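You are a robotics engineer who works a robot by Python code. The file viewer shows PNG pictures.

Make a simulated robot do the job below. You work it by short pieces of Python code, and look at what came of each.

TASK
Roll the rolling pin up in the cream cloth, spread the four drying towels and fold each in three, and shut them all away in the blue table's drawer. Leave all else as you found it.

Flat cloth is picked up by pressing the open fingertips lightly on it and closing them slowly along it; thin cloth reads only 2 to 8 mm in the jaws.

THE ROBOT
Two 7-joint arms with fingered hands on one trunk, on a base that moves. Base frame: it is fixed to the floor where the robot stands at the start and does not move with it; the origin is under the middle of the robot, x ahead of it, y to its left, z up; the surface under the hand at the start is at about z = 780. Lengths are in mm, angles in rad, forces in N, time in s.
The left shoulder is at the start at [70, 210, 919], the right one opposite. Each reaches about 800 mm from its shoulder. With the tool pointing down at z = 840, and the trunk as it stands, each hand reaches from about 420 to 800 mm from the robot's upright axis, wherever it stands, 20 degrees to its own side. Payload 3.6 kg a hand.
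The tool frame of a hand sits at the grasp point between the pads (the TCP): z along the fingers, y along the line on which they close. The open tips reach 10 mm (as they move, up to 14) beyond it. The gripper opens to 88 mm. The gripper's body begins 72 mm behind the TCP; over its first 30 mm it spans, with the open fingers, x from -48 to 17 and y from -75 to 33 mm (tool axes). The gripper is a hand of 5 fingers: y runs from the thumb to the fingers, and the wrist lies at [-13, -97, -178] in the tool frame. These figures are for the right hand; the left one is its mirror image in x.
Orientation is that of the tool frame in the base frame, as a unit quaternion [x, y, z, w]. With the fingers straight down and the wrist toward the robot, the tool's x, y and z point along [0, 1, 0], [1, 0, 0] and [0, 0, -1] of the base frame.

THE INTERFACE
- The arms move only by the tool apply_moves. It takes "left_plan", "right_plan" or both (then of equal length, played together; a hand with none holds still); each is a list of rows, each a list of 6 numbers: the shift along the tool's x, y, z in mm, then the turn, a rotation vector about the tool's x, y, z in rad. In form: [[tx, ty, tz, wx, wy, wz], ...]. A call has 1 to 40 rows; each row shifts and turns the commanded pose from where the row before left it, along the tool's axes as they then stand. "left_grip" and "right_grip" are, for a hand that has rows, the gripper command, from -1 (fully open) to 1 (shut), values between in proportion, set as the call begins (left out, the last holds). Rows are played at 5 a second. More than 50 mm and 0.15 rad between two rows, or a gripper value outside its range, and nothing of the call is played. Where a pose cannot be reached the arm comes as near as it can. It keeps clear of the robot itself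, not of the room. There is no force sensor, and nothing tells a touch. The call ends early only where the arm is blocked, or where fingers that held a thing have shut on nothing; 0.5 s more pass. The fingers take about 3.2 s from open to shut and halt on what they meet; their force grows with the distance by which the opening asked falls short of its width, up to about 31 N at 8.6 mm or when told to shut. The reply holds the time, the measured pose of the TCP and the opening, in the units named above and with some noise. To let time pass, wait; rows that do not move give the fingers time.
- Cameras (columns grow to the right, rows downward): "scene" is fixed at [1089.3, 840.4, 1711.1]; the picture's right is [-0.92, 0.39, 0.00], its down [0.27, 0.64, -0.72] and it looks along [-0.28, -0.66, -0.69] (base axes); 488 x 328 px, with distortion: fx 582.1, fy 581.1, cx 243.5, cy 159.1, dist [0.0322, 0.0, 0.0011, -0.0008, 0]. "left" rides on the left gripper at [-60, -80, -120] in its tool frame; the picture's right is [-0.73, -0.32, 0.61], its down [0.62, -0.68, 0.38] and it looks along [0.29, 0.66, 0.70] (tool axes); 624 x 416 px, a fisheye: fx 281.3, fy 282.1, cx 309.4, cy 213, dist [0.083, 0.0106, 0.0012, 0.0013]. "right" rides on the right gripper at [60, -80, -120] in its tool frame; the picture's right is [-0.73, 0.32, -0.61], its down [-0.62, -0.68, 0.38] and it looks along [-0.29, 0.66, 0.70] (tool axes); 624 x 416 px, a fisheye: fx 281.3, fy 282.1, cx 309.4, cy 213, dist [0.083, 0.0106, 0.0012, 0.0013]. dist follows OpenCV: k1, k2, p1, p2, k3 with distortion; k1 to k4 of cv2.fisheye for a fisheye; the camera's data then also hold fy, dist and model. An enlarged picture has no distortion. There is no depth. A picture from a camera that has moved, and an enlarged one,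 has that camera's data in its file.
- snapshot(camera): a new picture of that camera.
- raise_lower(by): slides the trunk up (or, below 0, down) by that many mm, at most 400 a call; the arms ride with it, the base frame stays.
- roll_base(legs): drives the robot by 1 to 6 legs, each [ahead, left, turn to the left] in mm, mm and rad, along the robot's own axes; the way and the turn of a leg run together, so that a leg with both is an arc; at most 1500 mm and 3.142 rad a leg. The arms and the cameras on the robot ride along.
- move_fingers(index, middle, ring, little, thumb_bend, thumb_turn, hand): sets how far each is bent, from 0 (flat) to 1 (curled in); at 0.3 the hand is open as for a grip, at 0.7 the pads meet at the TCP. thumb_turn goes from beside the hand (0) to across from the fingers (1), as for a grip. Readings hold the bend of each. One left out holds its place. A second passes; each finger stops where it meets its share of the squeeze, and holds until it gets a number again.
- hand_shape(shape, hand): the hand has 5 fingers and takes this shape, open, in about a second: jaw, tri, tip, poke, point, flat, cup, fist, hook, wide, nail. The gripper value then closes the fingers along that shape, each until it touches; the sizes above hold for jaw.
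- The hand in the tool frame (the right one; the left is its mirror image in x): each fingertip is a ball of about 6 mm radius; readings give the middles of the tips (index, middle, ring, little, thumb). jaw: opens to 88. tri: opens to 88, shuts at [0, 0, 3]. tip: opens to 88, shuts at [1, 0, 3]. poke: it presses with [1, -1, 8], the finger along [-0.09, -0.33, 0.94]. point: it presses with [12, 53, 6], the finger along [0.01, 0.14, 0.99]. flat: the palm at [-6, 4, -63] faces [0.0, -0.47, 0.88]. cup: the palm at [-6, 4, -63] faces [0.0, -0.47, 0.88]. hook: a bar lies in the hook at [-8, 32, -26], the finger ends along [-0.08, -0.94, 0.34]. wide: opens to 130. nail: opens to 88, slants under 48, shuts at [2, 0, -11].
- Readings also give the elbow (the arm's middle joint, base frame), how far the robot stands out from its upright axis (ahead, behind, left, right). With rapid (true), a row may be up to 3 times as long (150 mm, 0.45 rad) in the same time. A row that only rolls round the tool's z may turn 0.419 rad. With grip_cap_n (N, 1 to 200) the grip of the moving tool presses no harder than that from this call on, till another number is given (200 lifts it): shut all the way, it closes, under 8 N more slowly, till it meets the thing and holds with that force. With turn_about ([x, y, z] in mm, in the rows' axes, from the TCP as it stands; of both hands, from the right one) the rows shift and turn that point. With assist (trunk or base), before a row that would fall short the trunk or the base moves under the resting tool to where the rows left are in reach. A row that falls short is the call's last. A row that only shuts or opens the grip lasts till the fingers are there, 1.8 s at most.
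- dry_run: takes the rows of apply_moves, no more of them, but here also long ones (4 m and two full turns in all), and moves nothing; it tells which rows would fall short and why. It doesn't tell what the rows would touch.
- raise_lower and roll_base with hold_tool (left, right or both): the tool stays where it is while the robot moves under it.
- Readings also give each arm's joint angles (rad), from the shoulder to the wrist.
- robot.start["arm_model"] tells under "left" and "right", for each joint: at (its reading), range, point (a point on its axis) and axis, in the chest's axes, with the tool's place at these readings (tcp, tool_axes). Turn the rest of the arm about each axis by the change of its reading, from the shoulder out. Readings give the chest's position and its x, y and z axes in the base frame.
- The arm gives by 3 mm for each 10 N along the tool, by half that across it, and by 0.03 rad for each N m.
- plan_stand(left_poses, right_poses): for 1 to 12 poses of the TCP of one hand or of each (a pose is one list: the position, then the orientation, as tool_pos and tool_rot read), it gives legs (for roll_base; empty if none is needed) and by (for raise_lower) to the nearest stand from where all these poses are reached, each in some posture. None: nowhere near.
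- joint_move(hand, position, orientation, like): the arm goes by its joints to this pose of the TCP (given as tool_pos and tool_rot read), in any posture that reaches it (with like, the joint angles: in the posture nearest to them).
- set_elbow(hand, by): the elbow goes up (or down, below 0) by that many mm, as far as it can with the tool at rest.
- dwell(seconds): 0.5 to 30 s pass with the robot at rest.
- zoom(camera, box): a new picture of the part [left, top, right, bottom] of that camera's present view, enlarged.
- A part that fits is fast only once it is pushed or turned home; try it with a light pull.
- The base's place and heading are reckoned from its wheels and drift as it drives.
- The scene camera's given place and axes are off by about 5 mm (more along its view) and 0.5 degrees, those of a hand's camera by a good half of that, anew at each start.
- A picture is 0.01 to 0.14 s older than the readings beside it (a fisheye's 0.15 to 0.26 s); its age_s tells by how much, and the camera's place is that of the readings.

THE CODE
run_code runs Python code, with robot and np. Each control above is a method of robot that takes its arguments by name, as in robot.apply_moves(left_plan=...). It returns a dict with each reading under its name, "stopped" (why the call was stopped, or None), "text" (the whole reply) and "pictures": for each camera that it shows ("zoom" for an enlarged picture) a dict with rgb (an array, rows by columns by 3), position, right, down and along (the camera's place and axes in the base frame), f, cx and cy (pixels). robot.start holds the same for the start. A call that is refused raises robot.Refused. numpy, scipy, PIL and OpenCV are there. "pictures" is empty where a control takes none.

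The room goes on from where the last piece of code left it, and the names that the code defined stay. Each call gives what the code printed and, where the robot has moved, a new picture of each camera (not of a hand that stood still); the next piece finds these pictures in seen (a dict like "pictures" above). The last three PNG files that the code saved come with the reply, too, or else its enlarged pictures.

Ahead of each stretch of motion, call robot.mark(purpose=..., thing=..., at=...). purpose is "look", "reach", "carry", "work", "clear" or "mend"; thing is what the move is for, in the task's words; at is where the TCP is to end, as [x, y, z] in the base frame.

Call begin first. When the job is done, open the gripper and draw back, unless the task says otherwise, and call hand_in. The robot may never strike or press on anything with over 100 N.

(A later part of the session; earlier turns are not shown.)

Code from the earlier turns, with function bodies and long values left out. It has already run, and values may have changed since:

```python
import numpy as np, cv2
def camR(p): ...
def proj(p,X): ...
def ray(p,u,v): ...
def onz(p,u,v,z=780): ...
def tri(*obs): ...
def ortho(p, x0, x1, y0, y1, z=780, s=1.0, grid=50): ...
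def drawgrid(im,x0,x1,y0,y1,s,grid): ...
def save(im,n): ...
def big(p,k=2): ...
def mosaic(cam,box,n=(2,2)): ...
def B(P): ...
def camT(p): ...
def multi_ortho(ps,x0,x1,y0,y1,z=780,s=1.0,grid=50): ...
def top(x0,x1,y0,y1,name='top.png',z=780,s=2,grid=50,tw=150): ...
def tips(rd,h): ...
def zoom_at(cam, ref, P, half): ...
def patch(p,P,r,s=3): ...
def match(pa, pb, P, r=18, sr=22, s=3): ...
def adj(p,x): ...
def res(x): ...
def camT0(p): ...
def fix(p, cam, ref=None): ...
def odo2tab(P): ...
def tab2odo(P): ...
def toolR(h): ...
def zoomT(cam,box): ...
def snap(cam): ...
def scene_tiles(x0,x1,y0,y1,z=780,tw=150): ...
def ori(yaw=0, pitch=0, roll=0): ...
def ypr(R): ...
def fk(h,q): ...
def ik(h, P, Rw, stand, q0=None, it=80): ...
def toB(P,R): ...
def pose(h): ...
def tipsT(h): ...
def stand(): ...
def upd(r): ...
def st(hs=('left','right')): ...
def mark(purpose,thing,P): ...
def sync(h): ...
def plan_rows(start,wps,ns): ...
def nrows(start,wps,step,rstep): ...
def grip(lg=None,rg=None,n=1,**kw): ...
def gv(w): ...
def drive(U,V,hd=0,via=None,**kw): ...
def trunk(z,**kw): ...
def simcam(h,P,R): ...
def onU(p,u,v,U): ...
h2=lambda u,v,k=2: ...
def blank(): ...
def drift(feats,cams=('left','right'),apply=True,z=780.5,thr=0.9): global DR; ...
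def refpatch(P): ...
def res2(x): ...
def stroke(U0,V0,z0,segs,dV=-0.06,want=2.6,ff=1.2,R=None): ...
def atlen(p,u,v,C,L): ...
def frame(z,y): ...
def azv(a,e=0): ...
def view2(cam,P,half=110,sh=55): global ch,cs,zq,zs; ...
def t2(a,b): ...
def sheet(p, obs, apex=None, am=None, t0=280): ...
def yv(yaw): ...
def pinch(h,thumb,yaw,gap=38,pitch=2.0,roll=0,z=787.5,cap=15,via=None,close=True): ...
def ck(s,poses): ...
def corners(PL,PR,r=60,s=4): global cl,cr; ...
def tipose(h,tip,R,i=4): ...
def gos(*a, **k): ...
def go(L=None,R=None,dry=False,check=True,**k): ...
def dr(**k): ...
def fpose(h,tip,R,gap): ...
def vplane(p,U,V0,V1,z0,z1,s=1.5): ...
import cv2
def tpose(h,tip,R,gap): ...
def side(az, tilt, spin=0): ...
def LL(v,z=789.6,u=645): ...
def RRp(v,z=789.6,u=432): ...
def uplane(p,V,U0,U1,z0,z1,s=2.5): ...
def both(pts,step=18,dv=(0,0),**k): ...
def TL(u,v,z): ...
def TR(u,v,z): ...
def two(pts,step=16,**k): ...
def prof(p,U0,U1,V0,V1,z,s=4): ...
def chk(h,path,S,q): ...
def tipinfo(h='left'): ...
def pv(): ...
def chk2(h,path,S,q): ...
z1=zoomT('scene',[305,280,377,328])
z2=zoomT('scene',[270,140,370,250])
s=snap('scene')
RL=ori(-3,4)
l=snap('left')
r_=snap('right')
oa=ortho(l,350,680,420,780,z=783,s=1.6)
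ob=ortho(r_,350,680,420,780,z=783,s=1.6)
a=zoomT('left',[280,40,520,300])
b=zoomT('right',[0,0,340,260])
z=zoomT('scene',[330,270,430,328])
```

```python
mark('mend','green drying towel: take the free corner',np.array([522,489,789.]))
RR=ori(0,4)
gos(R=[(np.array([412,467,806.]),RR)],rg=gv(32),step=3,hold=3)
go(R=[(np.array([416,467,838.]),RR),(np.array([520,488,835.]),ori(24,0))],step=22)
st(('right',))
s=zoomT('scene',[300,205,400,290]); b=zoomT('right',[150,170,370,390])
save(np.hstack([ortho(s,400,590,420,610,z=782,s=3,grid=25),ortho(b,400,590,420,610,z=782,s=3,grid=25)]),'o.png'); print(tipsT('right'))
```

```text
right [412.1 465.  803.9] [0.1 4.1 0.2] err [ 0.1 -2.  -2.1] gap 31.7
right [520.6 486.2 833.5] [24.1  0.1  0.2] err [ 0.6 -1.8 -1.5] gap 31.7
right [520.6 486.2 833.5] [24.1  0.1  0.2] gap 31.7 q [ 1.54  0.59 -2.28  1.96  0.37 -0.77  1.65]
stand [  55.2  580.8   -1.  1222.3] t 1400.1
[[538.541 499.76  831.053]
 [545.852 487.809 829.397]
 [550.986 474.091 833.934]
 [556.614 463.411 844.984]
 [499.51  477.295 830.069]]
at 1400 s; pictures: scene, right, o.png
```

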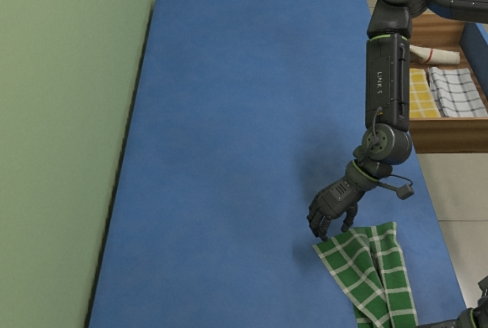

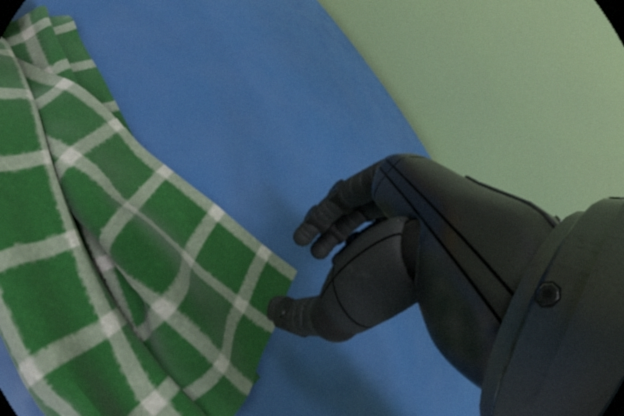

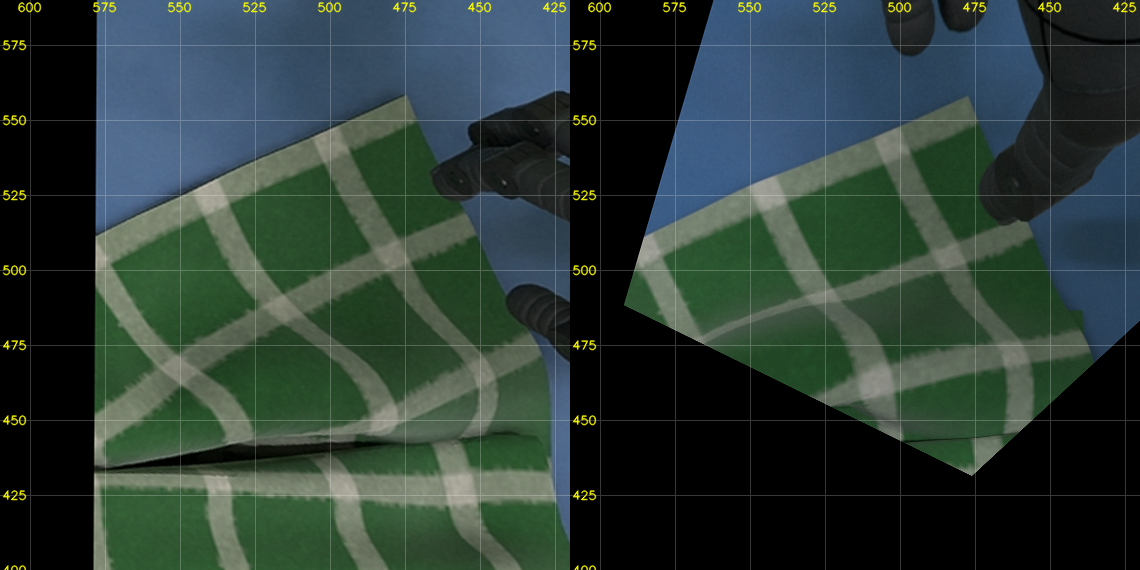

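```python
RR=ori(24,0); PR=np.array([523.5,490,788.])
go(R=[(PR+[0,0,10],RR)],step=16); go(R=[(PR,RR)],step=4)
gos(R=[(PR+[0,0,0.3],RR)],rg=gv(12),step=2,hold=5,grip_cap_n=20)
st(('right',)); b=zoomT('right',[194,180,374,350]); z=zoomT('scene',[300,205,400,290]); save(b['rgb'],'b.png'); save(z['rgb'],'g.png')
```

```text
right [524.5 488.8 796.5] [24.   0.1  0.2] err [ 1.  -1.2 -1.5] gap 31.7
right [525.  489.3 790.8] [24.   0.2  0.2] err [ 1.5 -0.7  2.8] gap 32.4
right [525.9 489.3 790.1] [24.1  0.4  0.2] err [ 2.4 -0.7  1.8] gap 6.9
right [525.9 489.3 790.1] [24.1  0.4  0.2] gap 6.9 q [ 1.38  0.57 -2.2   1.82  0.29 -0.74  1.62]
stand [  55.3  580.8   -1.  1221.9] t 1405.9
at 1406 s; pictures: scene, right, b.png, g.png
```

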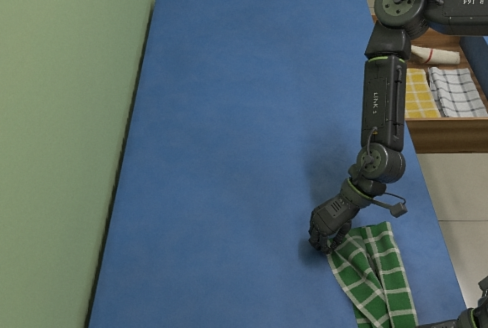

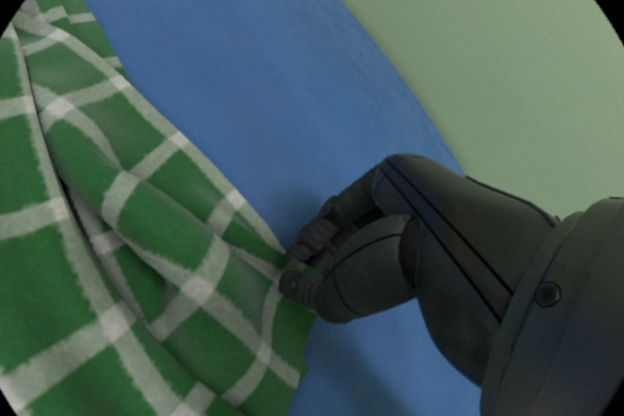

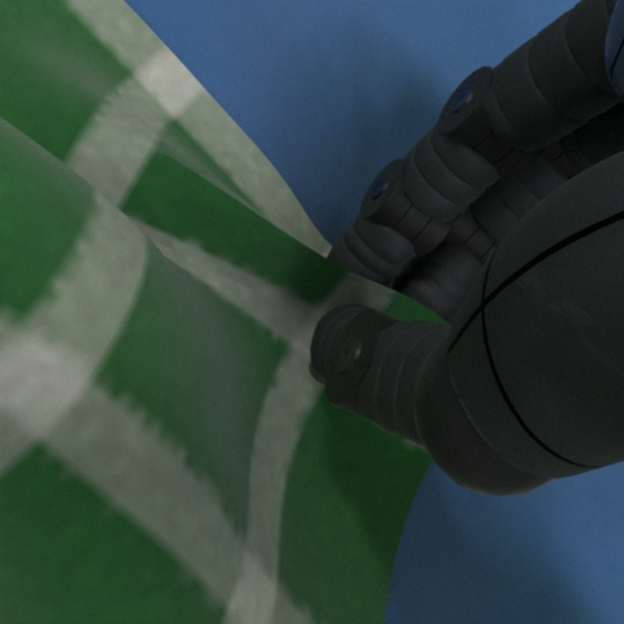

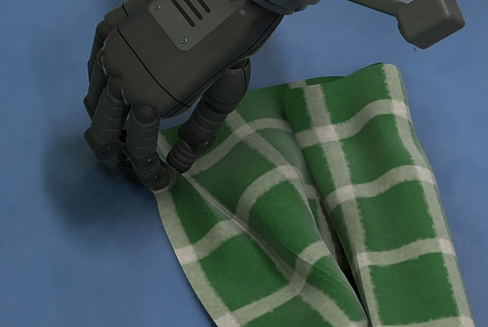

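```python
grip(rg=1,n=2,grip_cap_n=15)
gos(R=[(np.array([526,489,812.]),RR)],step=8)
st(('right',)); b=zoomT('right',[194,180,374,350]); save(b['rgb'],'b.png')
```

```text
gaps 6.0 3.0
right [526.8 487.5 810.3] [24.   0.2  0.2] err [ 0.8 -1.5 -1.7] gap 2.8
right [526.8 487.5 810.3] [24.   0.2  0.2] gap 2.8 q [ 1.43  0.59 -2.2   1.88  0.34 -0.76  1.59]
stand [  55.2  580.8   -1.  1221.8] t 1408.6
at 1409 s; pictures: scene, right, b.png
```

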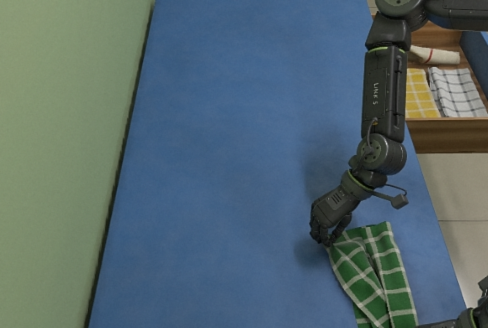

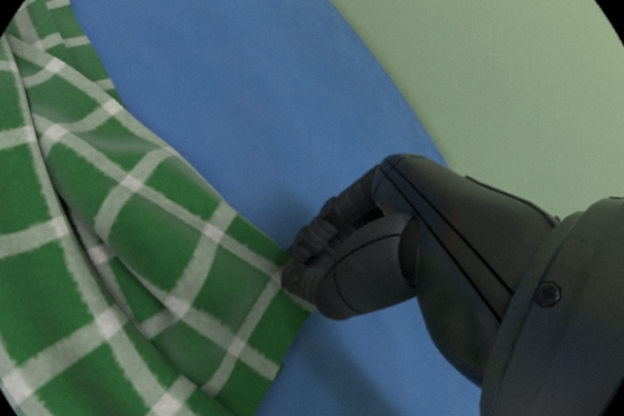

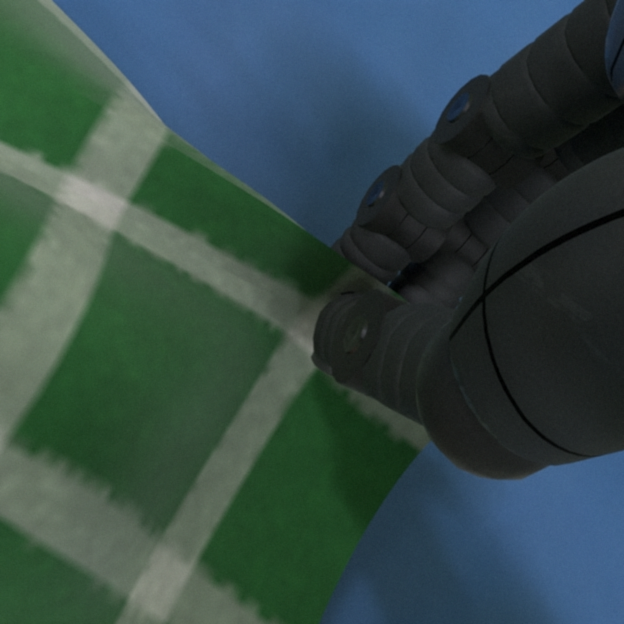

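```python
grip(lg=1,n=2,grip_cap_n=2.5)
gos(R=[(np.array([575,484,818.]),ori(28,0)),(np.array([612,480,820.]),ori(28,0))],step=9)
st(); l=snap('left'); save(l['rgb'],'l.png'); pv()
```

```text
gaps 3.0 2.8
right [613.6 479.1 818.7] [28.   0.2  0.3] err [ 1.6 -0.9 -1.3] gap 2.8
left [413.4 730.4 798.7] [-2.9  3.9  0.2] gap 1.2 q [ 1.08  0.88 -2.11  2.26 -0.07 -1.31  1.9 ]
right [613.6 479.1 818.7] [28.   0.2  0.3] gap 2.8 q [ 1.49  0.5  -2.21  1.54  0.67 -0.47  1.26]
stand [  55.3  580.7   -1.  1221.8] t 1413.7
at 1414 s; pictures: scene, right, left, l.png, pv.png
```

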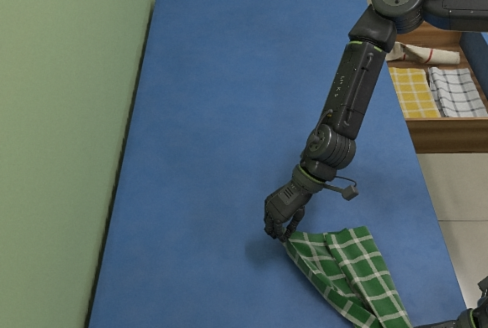

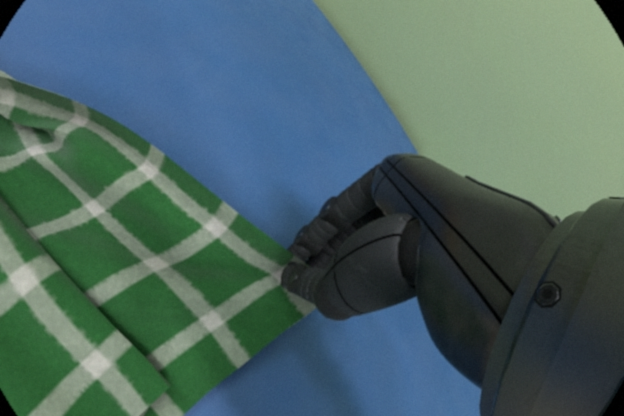

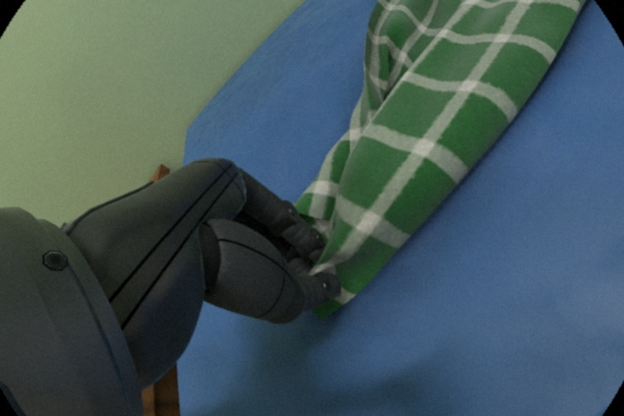

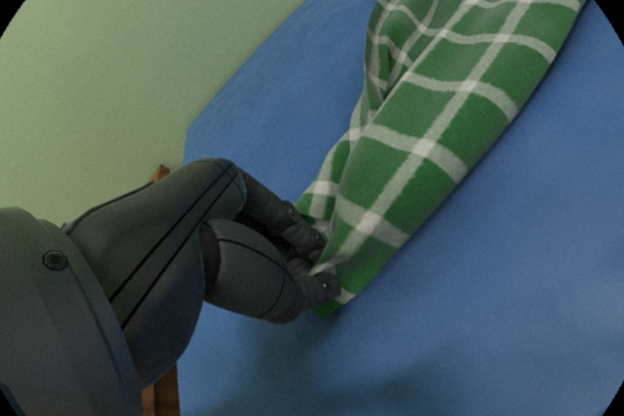

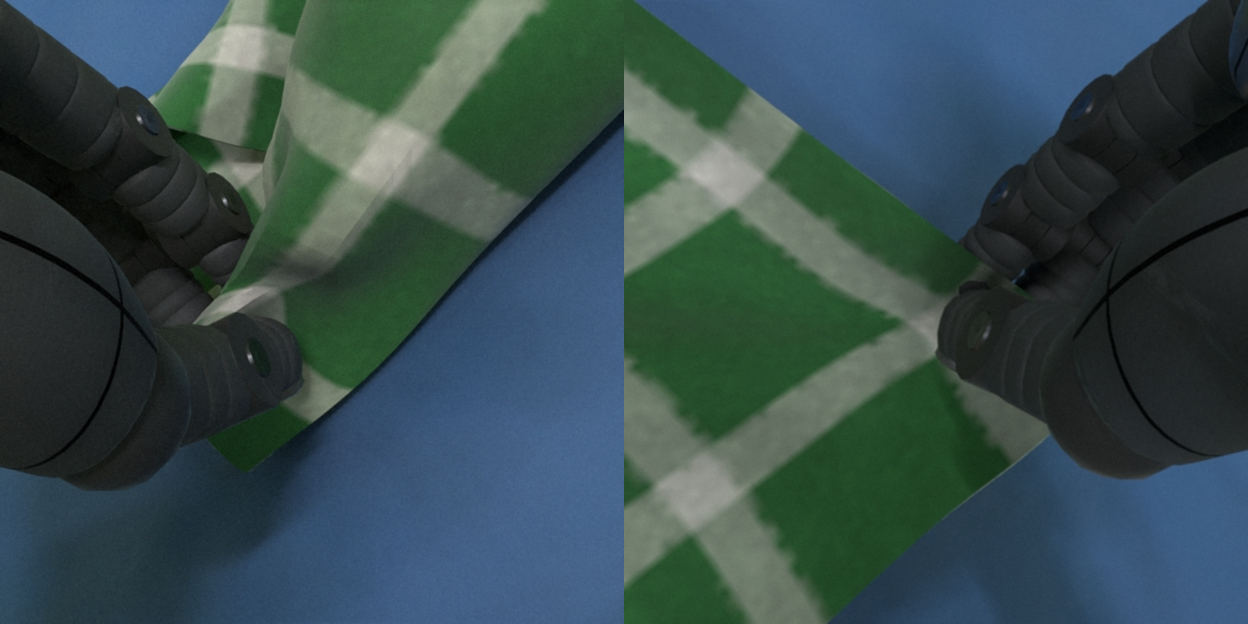

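```python
grip(lg=1,n=1,grip_cap_n=13)
gos(L=[(np.array([430,730,850.]),RL),(np.array([490,730,930.]),RL),(np.array([585,732,1000.]),RL)],R=[(np.array([610,480,822.]),ori(22,0)),(np.array([606,482,830.]),ori(14,0)),(np.array([602,484,840.]),ori(5,0))],step=16)
st(); z=zoomT('scene',[250,190,420,328]); save(z['rgb'],'g.png')
```

```text
gaps 0.5 2.8
left [586.7 732.2 999.7] [-3.   3.8  0.2] err [ 1.7  0.2 -0.3] gap 0.7
right [603.4 483.1 837.4] [ 5.3 -0.   0.2] err [ 1.4 -0.9 -2.6] gap 2.8
left [586.7 732.2 999.7] [-3.   3.8  0.2] gap 0.7 q [ 1.64  0.89 -1.83  2.08  0.79 -1.15  1.38]
right [603.4 483.1 837.4] [ 5.3 -0.   0.2] gap 2.8 q [ 1.43  0.51 -2.05  1.67  0.59 -0.9   1.6 ]
stand [  55.2  580.8   -1.  1222.2] t 1418.9
at 1419 s; pictures: scene, right, left, g.png
```

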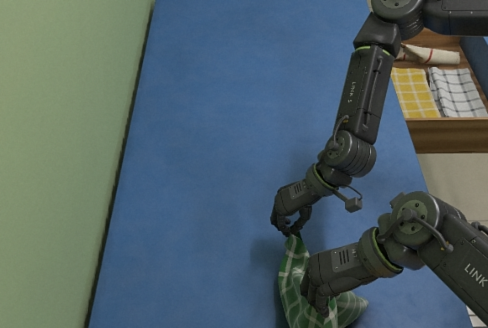

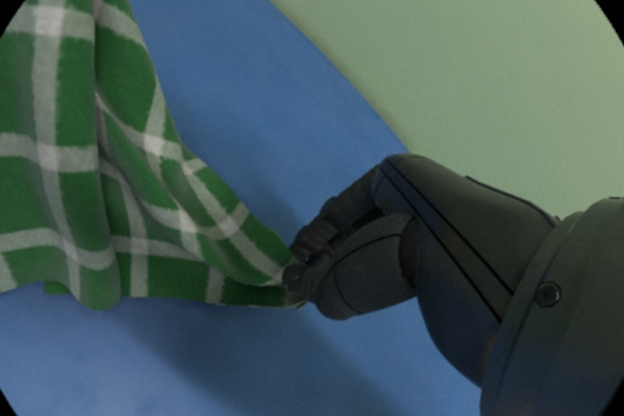

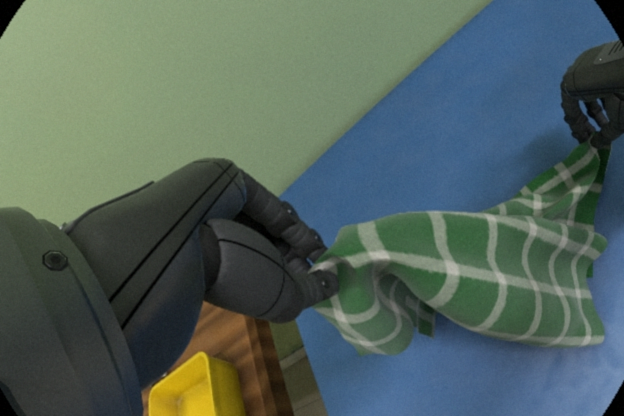

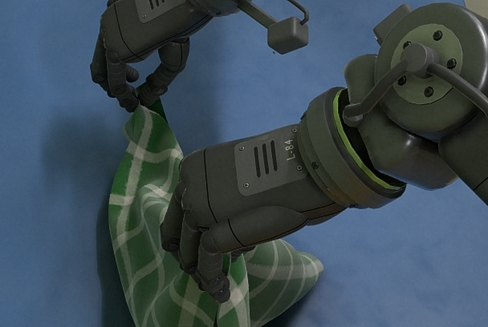

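```python
a=zoomT('left',[300,130,624,416]); b=zoomT('right',[0,0,330,330])
save(a['rgb'],'a.png'); save(b['rgb'],'b.png')
z=zoomT('scene',[265,255,375,328]); save(z['rgb'],'g.png')
```

```text
at 1420 s; pictures: a.png, b.png, g.png
```

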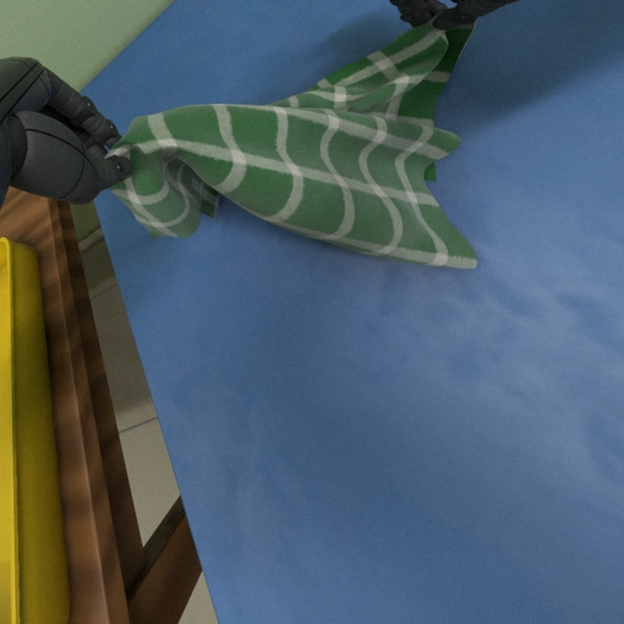

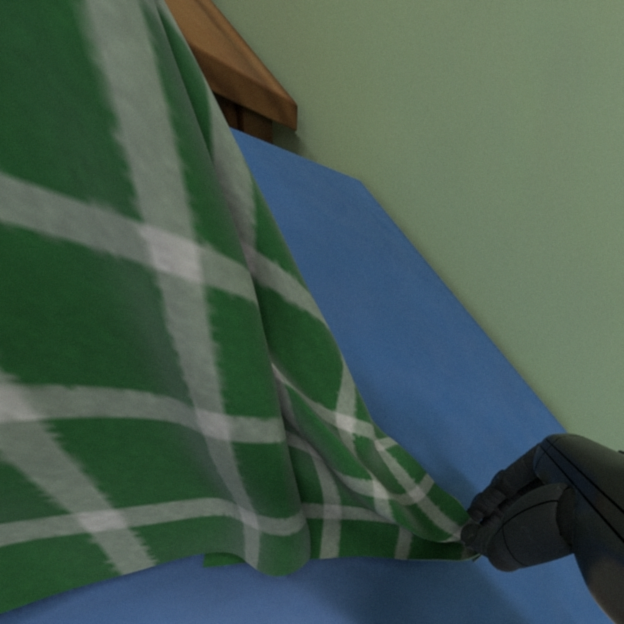

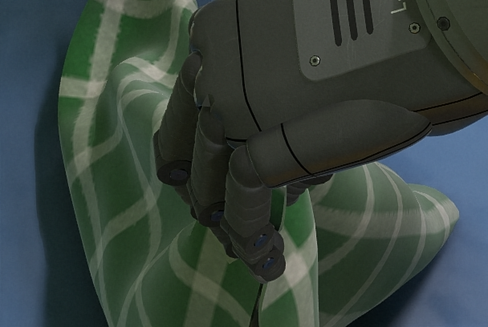

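```python
gos(L=[(np.array([590,745,985.]),RL),(np.array([545,748,958.]),RL),(np.array([470,744,880.]),RL),(np.array([412,738,812.]),RL)],R=[(np.array([602,484,836.]),ori(4,0)),(np.array([600,484,830.]),ori(3,0)),(np.array([598,484,822.]),ori(2,0)),(np.array([596,484,812.]),ori(2,0))],step=14)
st(); z=zoomT('scene',[250,190,430,328]); save(z['rgb'],'g.png')
l=snap('left'); r_=snap('right')
oa=ortho(l,350,680,420,800,z=783,s=1.6); ob=ortho(r_,350,680,420,800,z=783,s=1.6)
save(np.hstack([oa,ob]),'o.png')
```

```text
left [412.7 737.6 811.8] [-3.   4.   0.2] err [ 0.7 -0.4 -0.2] gap 0.7
right [597.9 482.6 810. ] [2.2 0.1 0.1] err [ 1.9 -1.4 -2. ] gap 2.8
left [412.7 737.6 811.8] [-3.   4.   0.2] gap 0.7 q [ 1.08  0.93 -2.08  2.3  -0.06 -1.3   1.85]
right [597.9 482.6 810. ] [2.2 0.1 0.1] gap 2.8 q [ 1.36  0.48 -2.06  1.62  0.52 -0.92  1.68]
stand [  55.2  580.8   -1.  1222.1] t 1424.7
at 1425 s; pictures: scene, right, left, g.png, o.png
```

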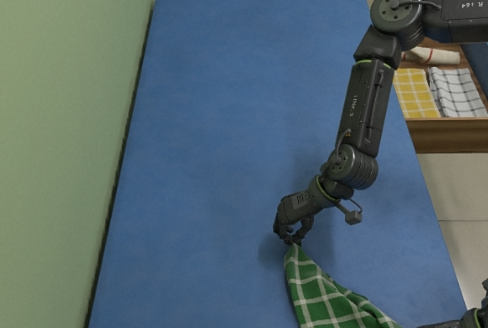

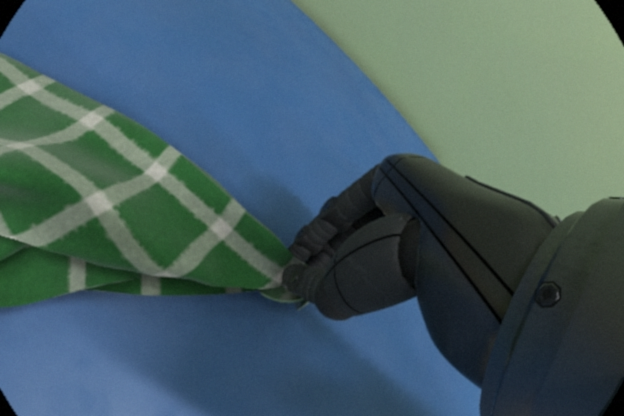

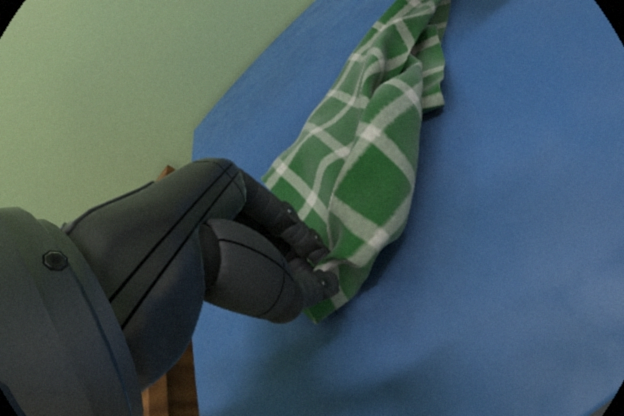

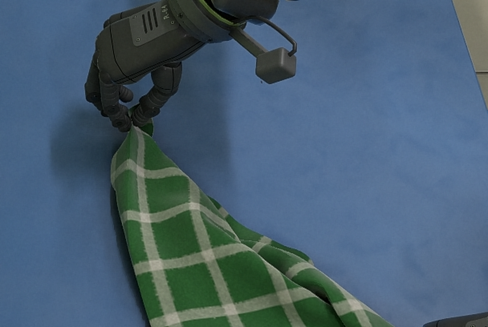

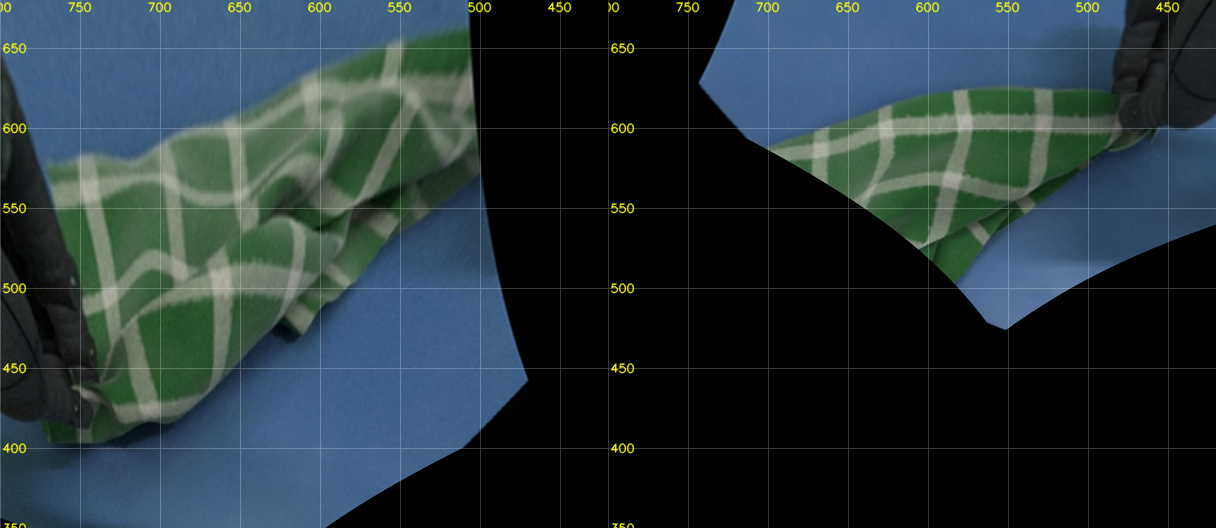

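```python
mark('mend','green drying towel: take the second corner',np.array([550,745,790.]))
gos(L=[(np.array([410,738,818.]),RL)],lg=gv(40),step=2,hold=4,grip_cap_n=20)
go(L=[(np.array([416,738,856.]),RL),(np.array([560,752,850.]),ori(0,0))],step=22)
st(('left',)); a=zoomT('left',[250,170,500,416]); save(a['rgb'],'a.png')
save(ortho(a,420,640,620,830,z=785,s=3,grid=25),'o.png'); print(tipsT('left'))
```

```text
left [410.9 737.9 817.7] [-2.9  3.9  0.2] err [ 0.9 -0.1 -0.3] gap 39.6
left [560.6 752.1 849.1] [ 0.1 -0.2 -0. ] err [ 0.6  0.1 -0.9] gap 39.6
left [560.6 752.1 849.1] [ 0.1 -0.2 -0. ] gap 39.6 q [ 1.34  0.86 -1.94  1.94  0.48 -1.02  1.58]
stand [  55.2  580.8   -1.  1221.8] t 1428.8
[[586.755 746.775 845.331]
 [586.64  760.975 846.423]
 [586.031 774.776 849.016]
 [588.342 788.285 859.102]
 [533.251 752.11  846.576]]
at 1429 s; pictures: scene, left, a.png, o.png
```

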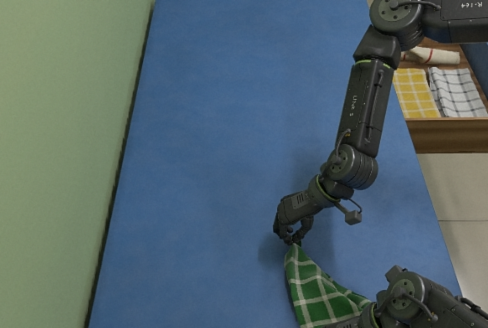

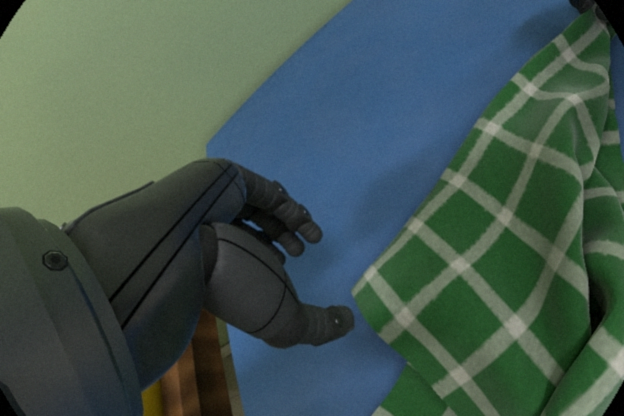

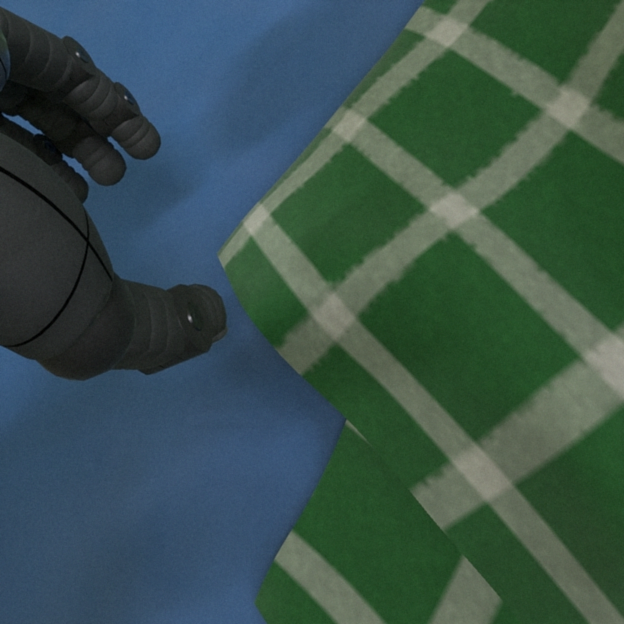

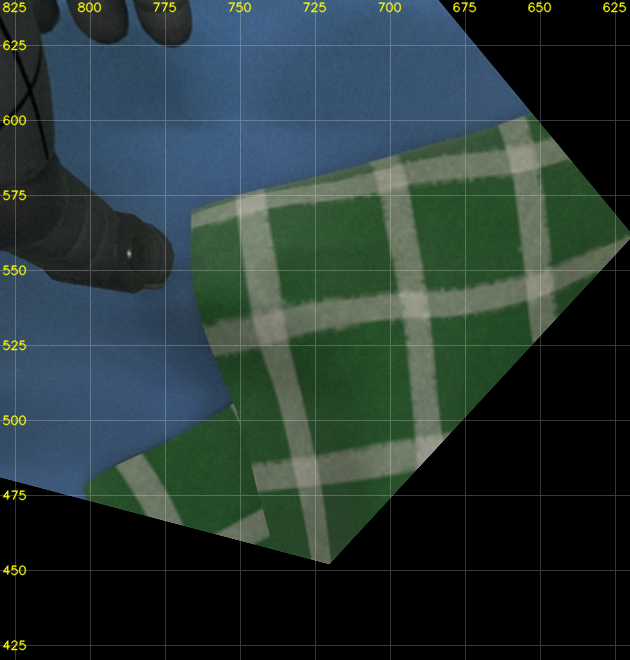

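```python
RL=ori(12,0); PL=np.array([554,738,789.])
go(L=[(PL+[0,0,16],RL)],step=16); go(L=[(PL,RL)],step=5)
gos(L=[(PL+[0,0,0.3],RL)],lg=gv(13),step=2,hold=6,grip_cap_n=20)
grip(lg=1,n=2,grip_cap_n=13)
gos(L=[(PL+[4,0,30],ori(8,2))],step=8)
st(); pv()
```

```text
left [554.7 738.3 804.6] [12.1  0.  -0.2] err [ 0.7  0.3 -0.4] gap 39.6
left [554.6 737.6 791.3] [12.1  0.  -0.2] err [ 0.6 -0.4  2.3] gap 40.0
left [555.6 738.2 790.3] [12.1  0.1 -0.2] err [1.6 0.2 1. ] gap 7.6
gaps 4.1 2.8
left [558.9 738.5 817.9] [ 8.1  1.8 -0.1] err [ 0.9  0.5 -1.1] gap 3.2
left [558.9 738.5 817.9] [ 8.1  1.8 -0.1] gap 3.2 q [ 1.25  0.76 -1.94  1.88  0.36 -1.13  1.78]
right [598.  482.5 810.1] [2.2 0.1 0.1] gap 2.8 q [ 1.36  0.48 -2.06  1.63  0.52 -0.92  1.68]
stand [  55.2  580.8   -1.  1221.5] t 1436.1
at 1436 s; pictures: scene, left, pv.png
```

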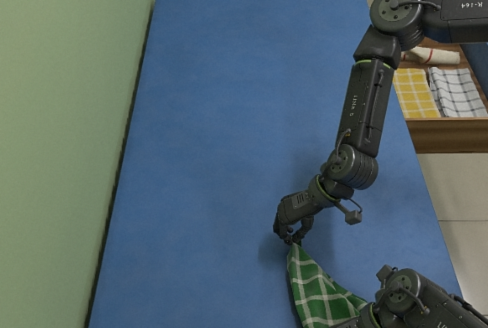

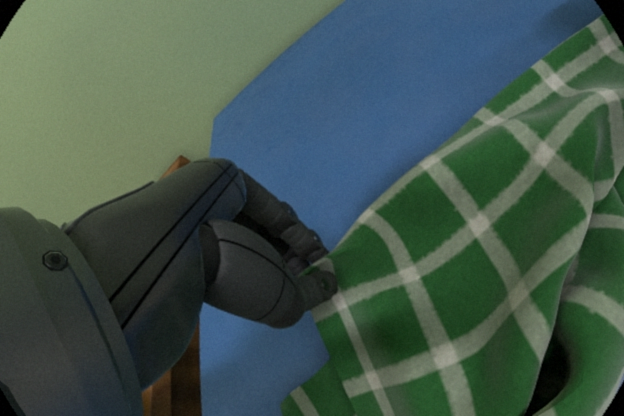

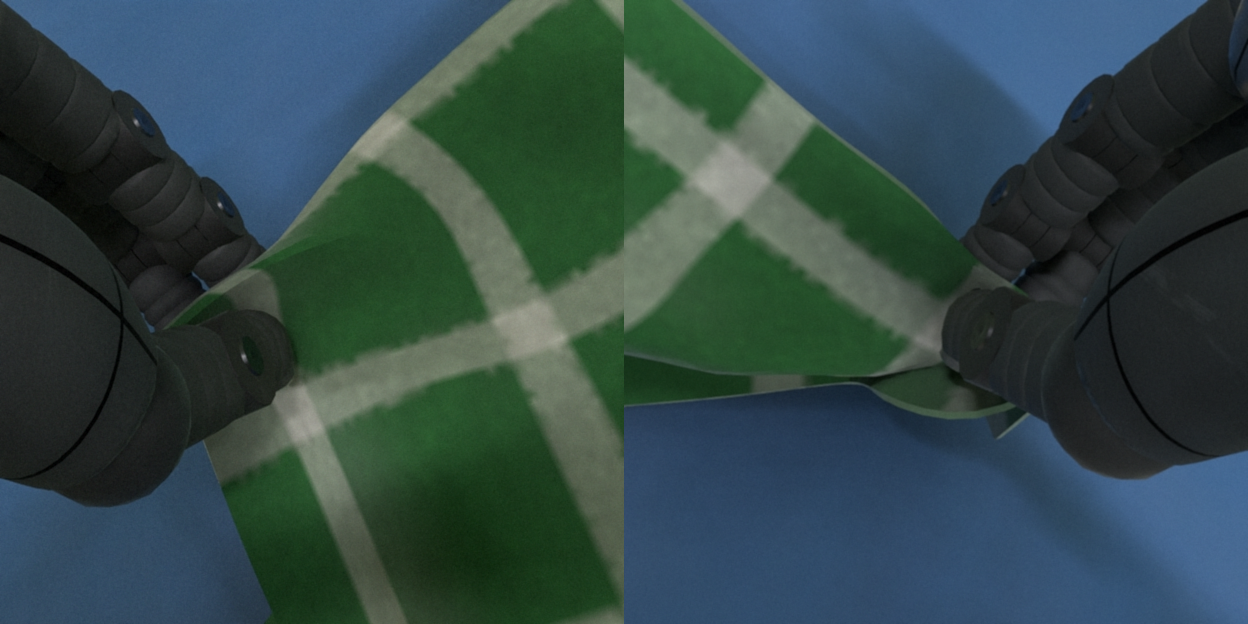

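```python
mark('mend','green drying towel: hang it open',np.array([540,600,1190.]))
RL=ori(-2,10); RR=ori(0,10); VL,VR=732,468
gos(L=[(np.array([560,736,880.]),ori(2,4)),(np.array([545,VL,1020.]),RL)],R=[(np.array([580,476,895.]),ori(0,4)),(np.array([545,VR,1045.]),RR)],step=22)
trunk(1392); sync('left'); sync('right'); st()
z=zoomT('scene',[225,60,425,328]); save(z['rgb'],'g.png')
```

```text
left [ 546.1  731.9 1019.5] [-2.   9.7 -0.3] err [ 1.1 -0.1 -0.5] gap 0.0
right [ 546.6  465.5 1042.2] [ 0.  10.   0.4] err [ 1.6 -2.5 -2.8] gap 2.8
left [ 546.2  732.7 1188.8] [-2.   9.7 -0.3] gap 0.0 q [ 1.65  0.98 -1.82  2.31  0.64 -1.27  1.52]
right [ 546.5  465.8 1212.2] [0.  9.9 0.2] gap 2.8 q [ 1.9   0.73 -2.    2.26  0.76 -1.27  1.74]
stand [  55.2  580.8   -1.  1392.2] t 1442.1
at 1442 s; pictures: scene, right, left, g.png
```

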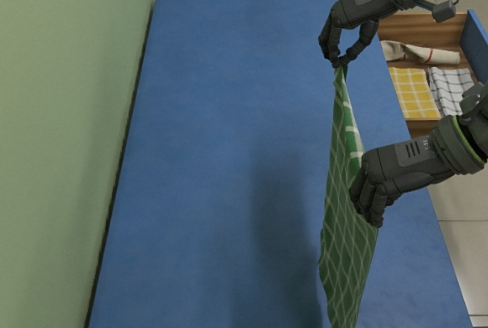

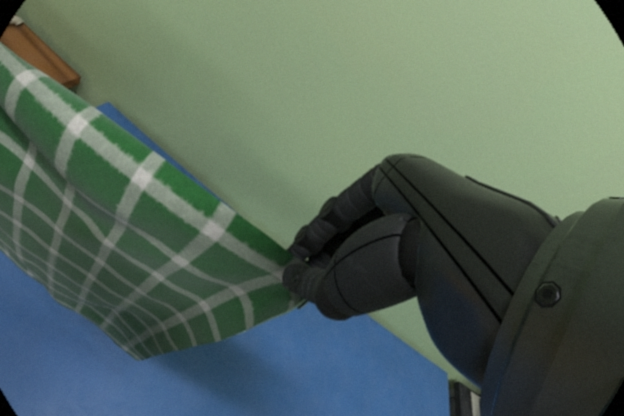

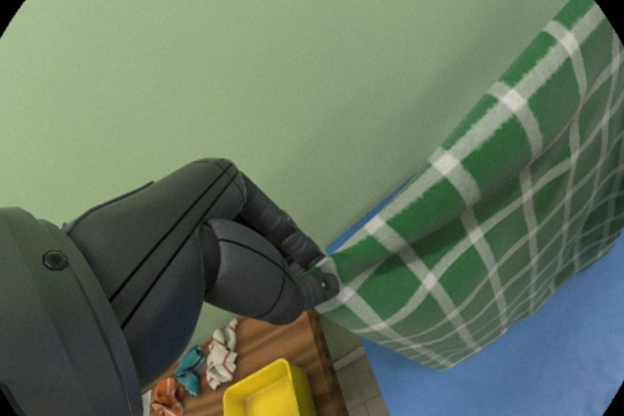

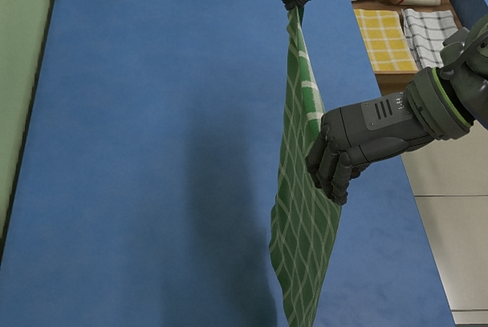

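```python
mark('mend','green drying towel: spread on the table',np.array([700,600,797.]))
two([(542,1160,542,1183),(432,1052,432,1075)],step=16)
RL=ori(-2,6); RR=ori(0,6)
two([(550,935,550,958)],step=16)
trunk(1215,hold_tool='both'); sync('left'); sync('right')
RL=ori(0,2); RR=ori(0,2)
two([(686,802,708,800)],step=15)
st(); z=zoomT('scene',[205,190,400,328]); save(z['rgb'],'g.png')
a=zoomT('left',[330,150,624,416]); b=zoomT('right',[0,150,294,416])
save(np.hstack([ortho(a,400,760,420,800,z=783,s=1.6),ortho(b,400,760,420,800,z=783,s=1.6)]),'o.png')
```

```text
DRY: right hand would fall short: row 12 (row 12: joint 3, 6 at its end (1 is at the shoulder); short by 9.0 mm and 0.0 rad; another posture of the arm reaches the last pose; with assist the robot looks for a place from which the rows are in reach)
left fingertips at the last pose, as now bent (base frame): [[669.0, 483.0, 1050.0], [672.0, 493.0, 1050.0], [673.0, 508.0, 1053.0], [678.0, 520.0, 1063.0], [657.0, 489.0, 1049.0]]
right fingertips at the last pose, as now bent (base frame): [[566.0, 247.0
Traceback (most recent call last):
  File "code475", line 2, in <module>
    two([(542,1160,542,1183),(432,1052,432,1075)],step=16)
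    ~~~^^^^^^^^^^^^^^^^^^^^^^^^^^^^^^^^^^^^^^^^^^^^^^^^^^^
  File "code327", line 2, in two
    return go(L=[(np.array([p[0],VL,p[1]],float),RL) for p in pts],R=[(np.array([p[2],VR,p[3]],float),RR) for p in pts],step=step,**k)
  File "code164", line 10, in go
    print('DRY:',r['text'][:500]); raise ValueError('not in reach')
                                   ^^^^^^^^^^^^^^^^^^^^^^^^^^^^^^^^
ValueError: not in reach
at 1443 s; pictures: scene
```

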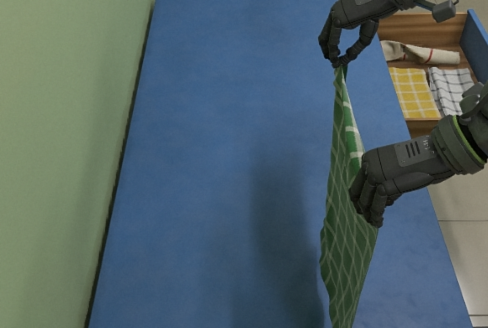

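```python
RL=ori(-2,0); RR=ori(0,0)
def twod(pts,step=16): return dr(L=[(np.array([p[0],VL,p[1]],float),RL) for p in pts],R=[(np.array([p[2],VR,p[3]],float),RR) for p in pts],step=step)
for u in (436,446,456): print(u,twod([(546,1160,546,1183),(u,1052,u,1075),(550,940,550,963)]))
```

```text
436 every row is in reach
446 every row is in reach
456 every row is in reach
at 1444 s; pictures: scene
```

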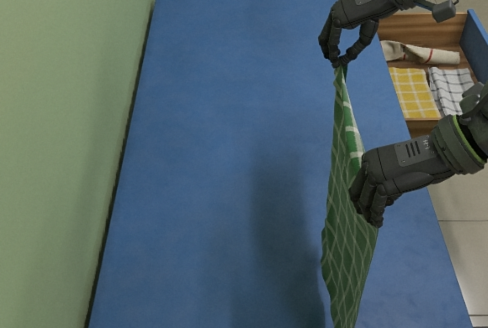

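```python
two([(546,1160,546,1183),(440,1054,440,1077),(555,939,555,962)],step=16)
trunk(1215,hold_tool='both'); sync('left'); sync('right')
RL=ori(0,2); RR=ori(0,2)
two([(690,802,712,800)],step=15)
st(); z=zoomT('scene',[205,190,400,328]); save(z['rgb'],'g.png')
a=zoomT('left',[330,150,624,416]); b=zoomT('right',[0,150,294,416])
save(np.hstack([ortho(a,400,760,420,800,z=783,s=1.6),ortho(b,400,760,420,800,z=783,s=1.6)]),'o.png')
```

```text
left [555.6 732.4 939.4] [-2.2  0.2  0.1] err [0.6 0.4 0.4] gap 0.0
right [555.9 467.8 962.5] [0.1 0.2 0. ] err [ 0.9 -0.2  0.5] gap 2.8
left [690.  732.5 801.8] [ 0.2  2.1 -0.1] err [ 0.   0.5 -0.2] gap 0.0
right [711.  468.3 799.2] [ 0.2  2.1 -0.1] err [-1.   0.3 -0.8] gap 2.8
left [690.  732.5 801.8] [ 0.2  2.1 -0.1] gap 0.0 q [ 1.3   0.52 -1.93  1.28  0.65 -0.72  1.4 ]
right [711.  468.3 799.2] [ 0.2  2.1 -0.1] gap 2.8 q [ 1.39  0.26 -2.15  1.06  0.84 -0.61  1.45]
stand [  55.2  580.8   -1.  1214.8] t 1457.0
at 1457 s; pictures: scene, right, left, g.png, o.png
```

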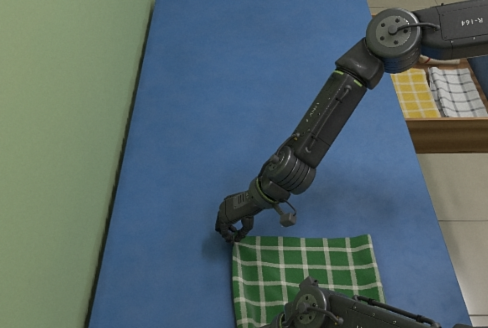

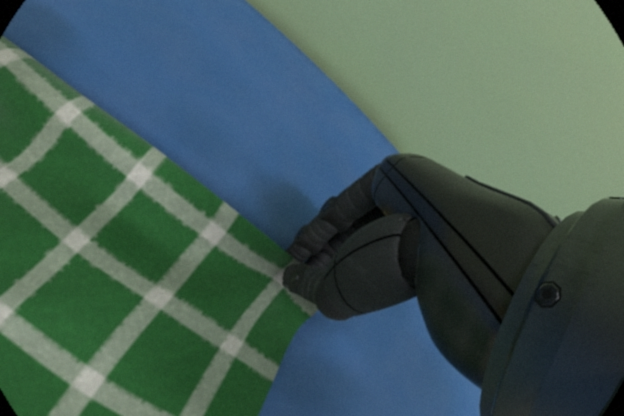

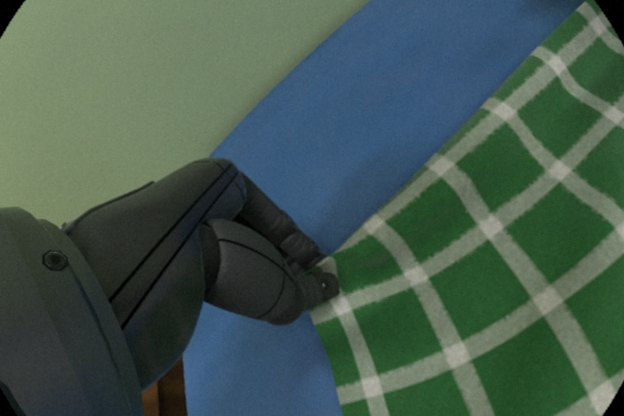

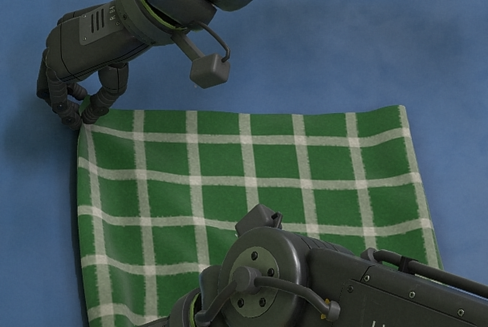

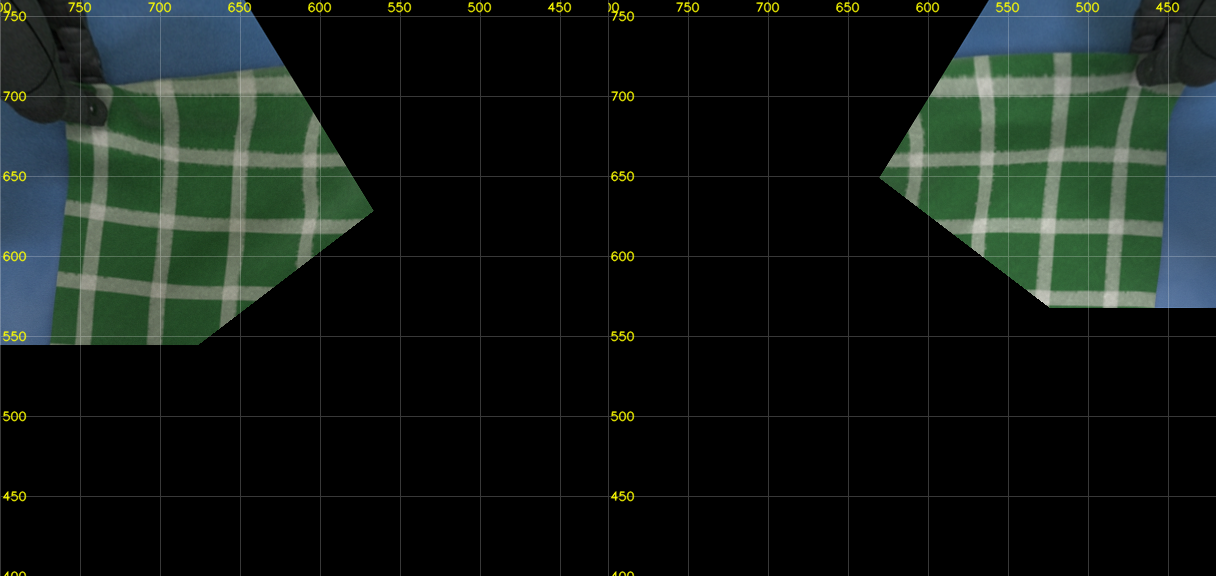

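```python
mark('reach','green drying towel',np.array([610,608,788.]))
gos(L=[(np.array([692,VL,808.]),RL)],R=[(np.array([713,VR,807.]),RR)],lg=gv(42),rg=gv(42),step=2,hold=4,grip_cap_n=20)
RL=ori(-2.5,0); RR=ori(-2.5,0)
go(L=[(np.array([690,VL,840.]),RL),(np.array([616,739,835.]),RL)],R=[(np.array([708,VR,840.]),RR),(np.array([605,477,835.]),RR)],step=22)
st(); z=zoomT('scene',[205,190,400,328]); save(z['rgb'],'g.png')
l=snap('left'); r_=snap('right')
save(np.hstack([ortho(l,500,760,600,800,z=782,s=2.4,grid=25),ortho(r_,500,760,420,620,z=782,s=2.4,grid=25)]),'o.png')
```

```text
left [692.5 732.1 807. ] [ 0.2  2.1 -0.1] err [ 0.5  0.1 -1. ] gap 42.1
right [712.3 468.3 805.6] [ 0.2  2.1 -0.1] err [-0.7  0.3 -1.4] gap 41.9
left [616.8 739.7 833.9] [-2.3  0.1 -0.1] err [ 0.8  0.7 -1.1] gap 42.1
right [603.3 476.7 834.4] [-2.6  0.1 -0.1] err [-1.7 -0.3 -0.6] gap 41.9
left [616.8 739.7 833.9] [-2.3  0.1 -0.1] gap 42.1 q [ 1.38  0.72 -1.98  1.7   0.58 -0.86  1.49]
right [603.3 476.7 834.4] [-2.6  0.1 -0.1] gap 41.9 q [ 1.51  0.45 -2.16  1.68  0.63 -0.96  1.79]
stand [  55.2  580.8   -1.  1216.3] t 1460.6
at 1461 s; pictures: scene, right, left, g.png, o.png
```

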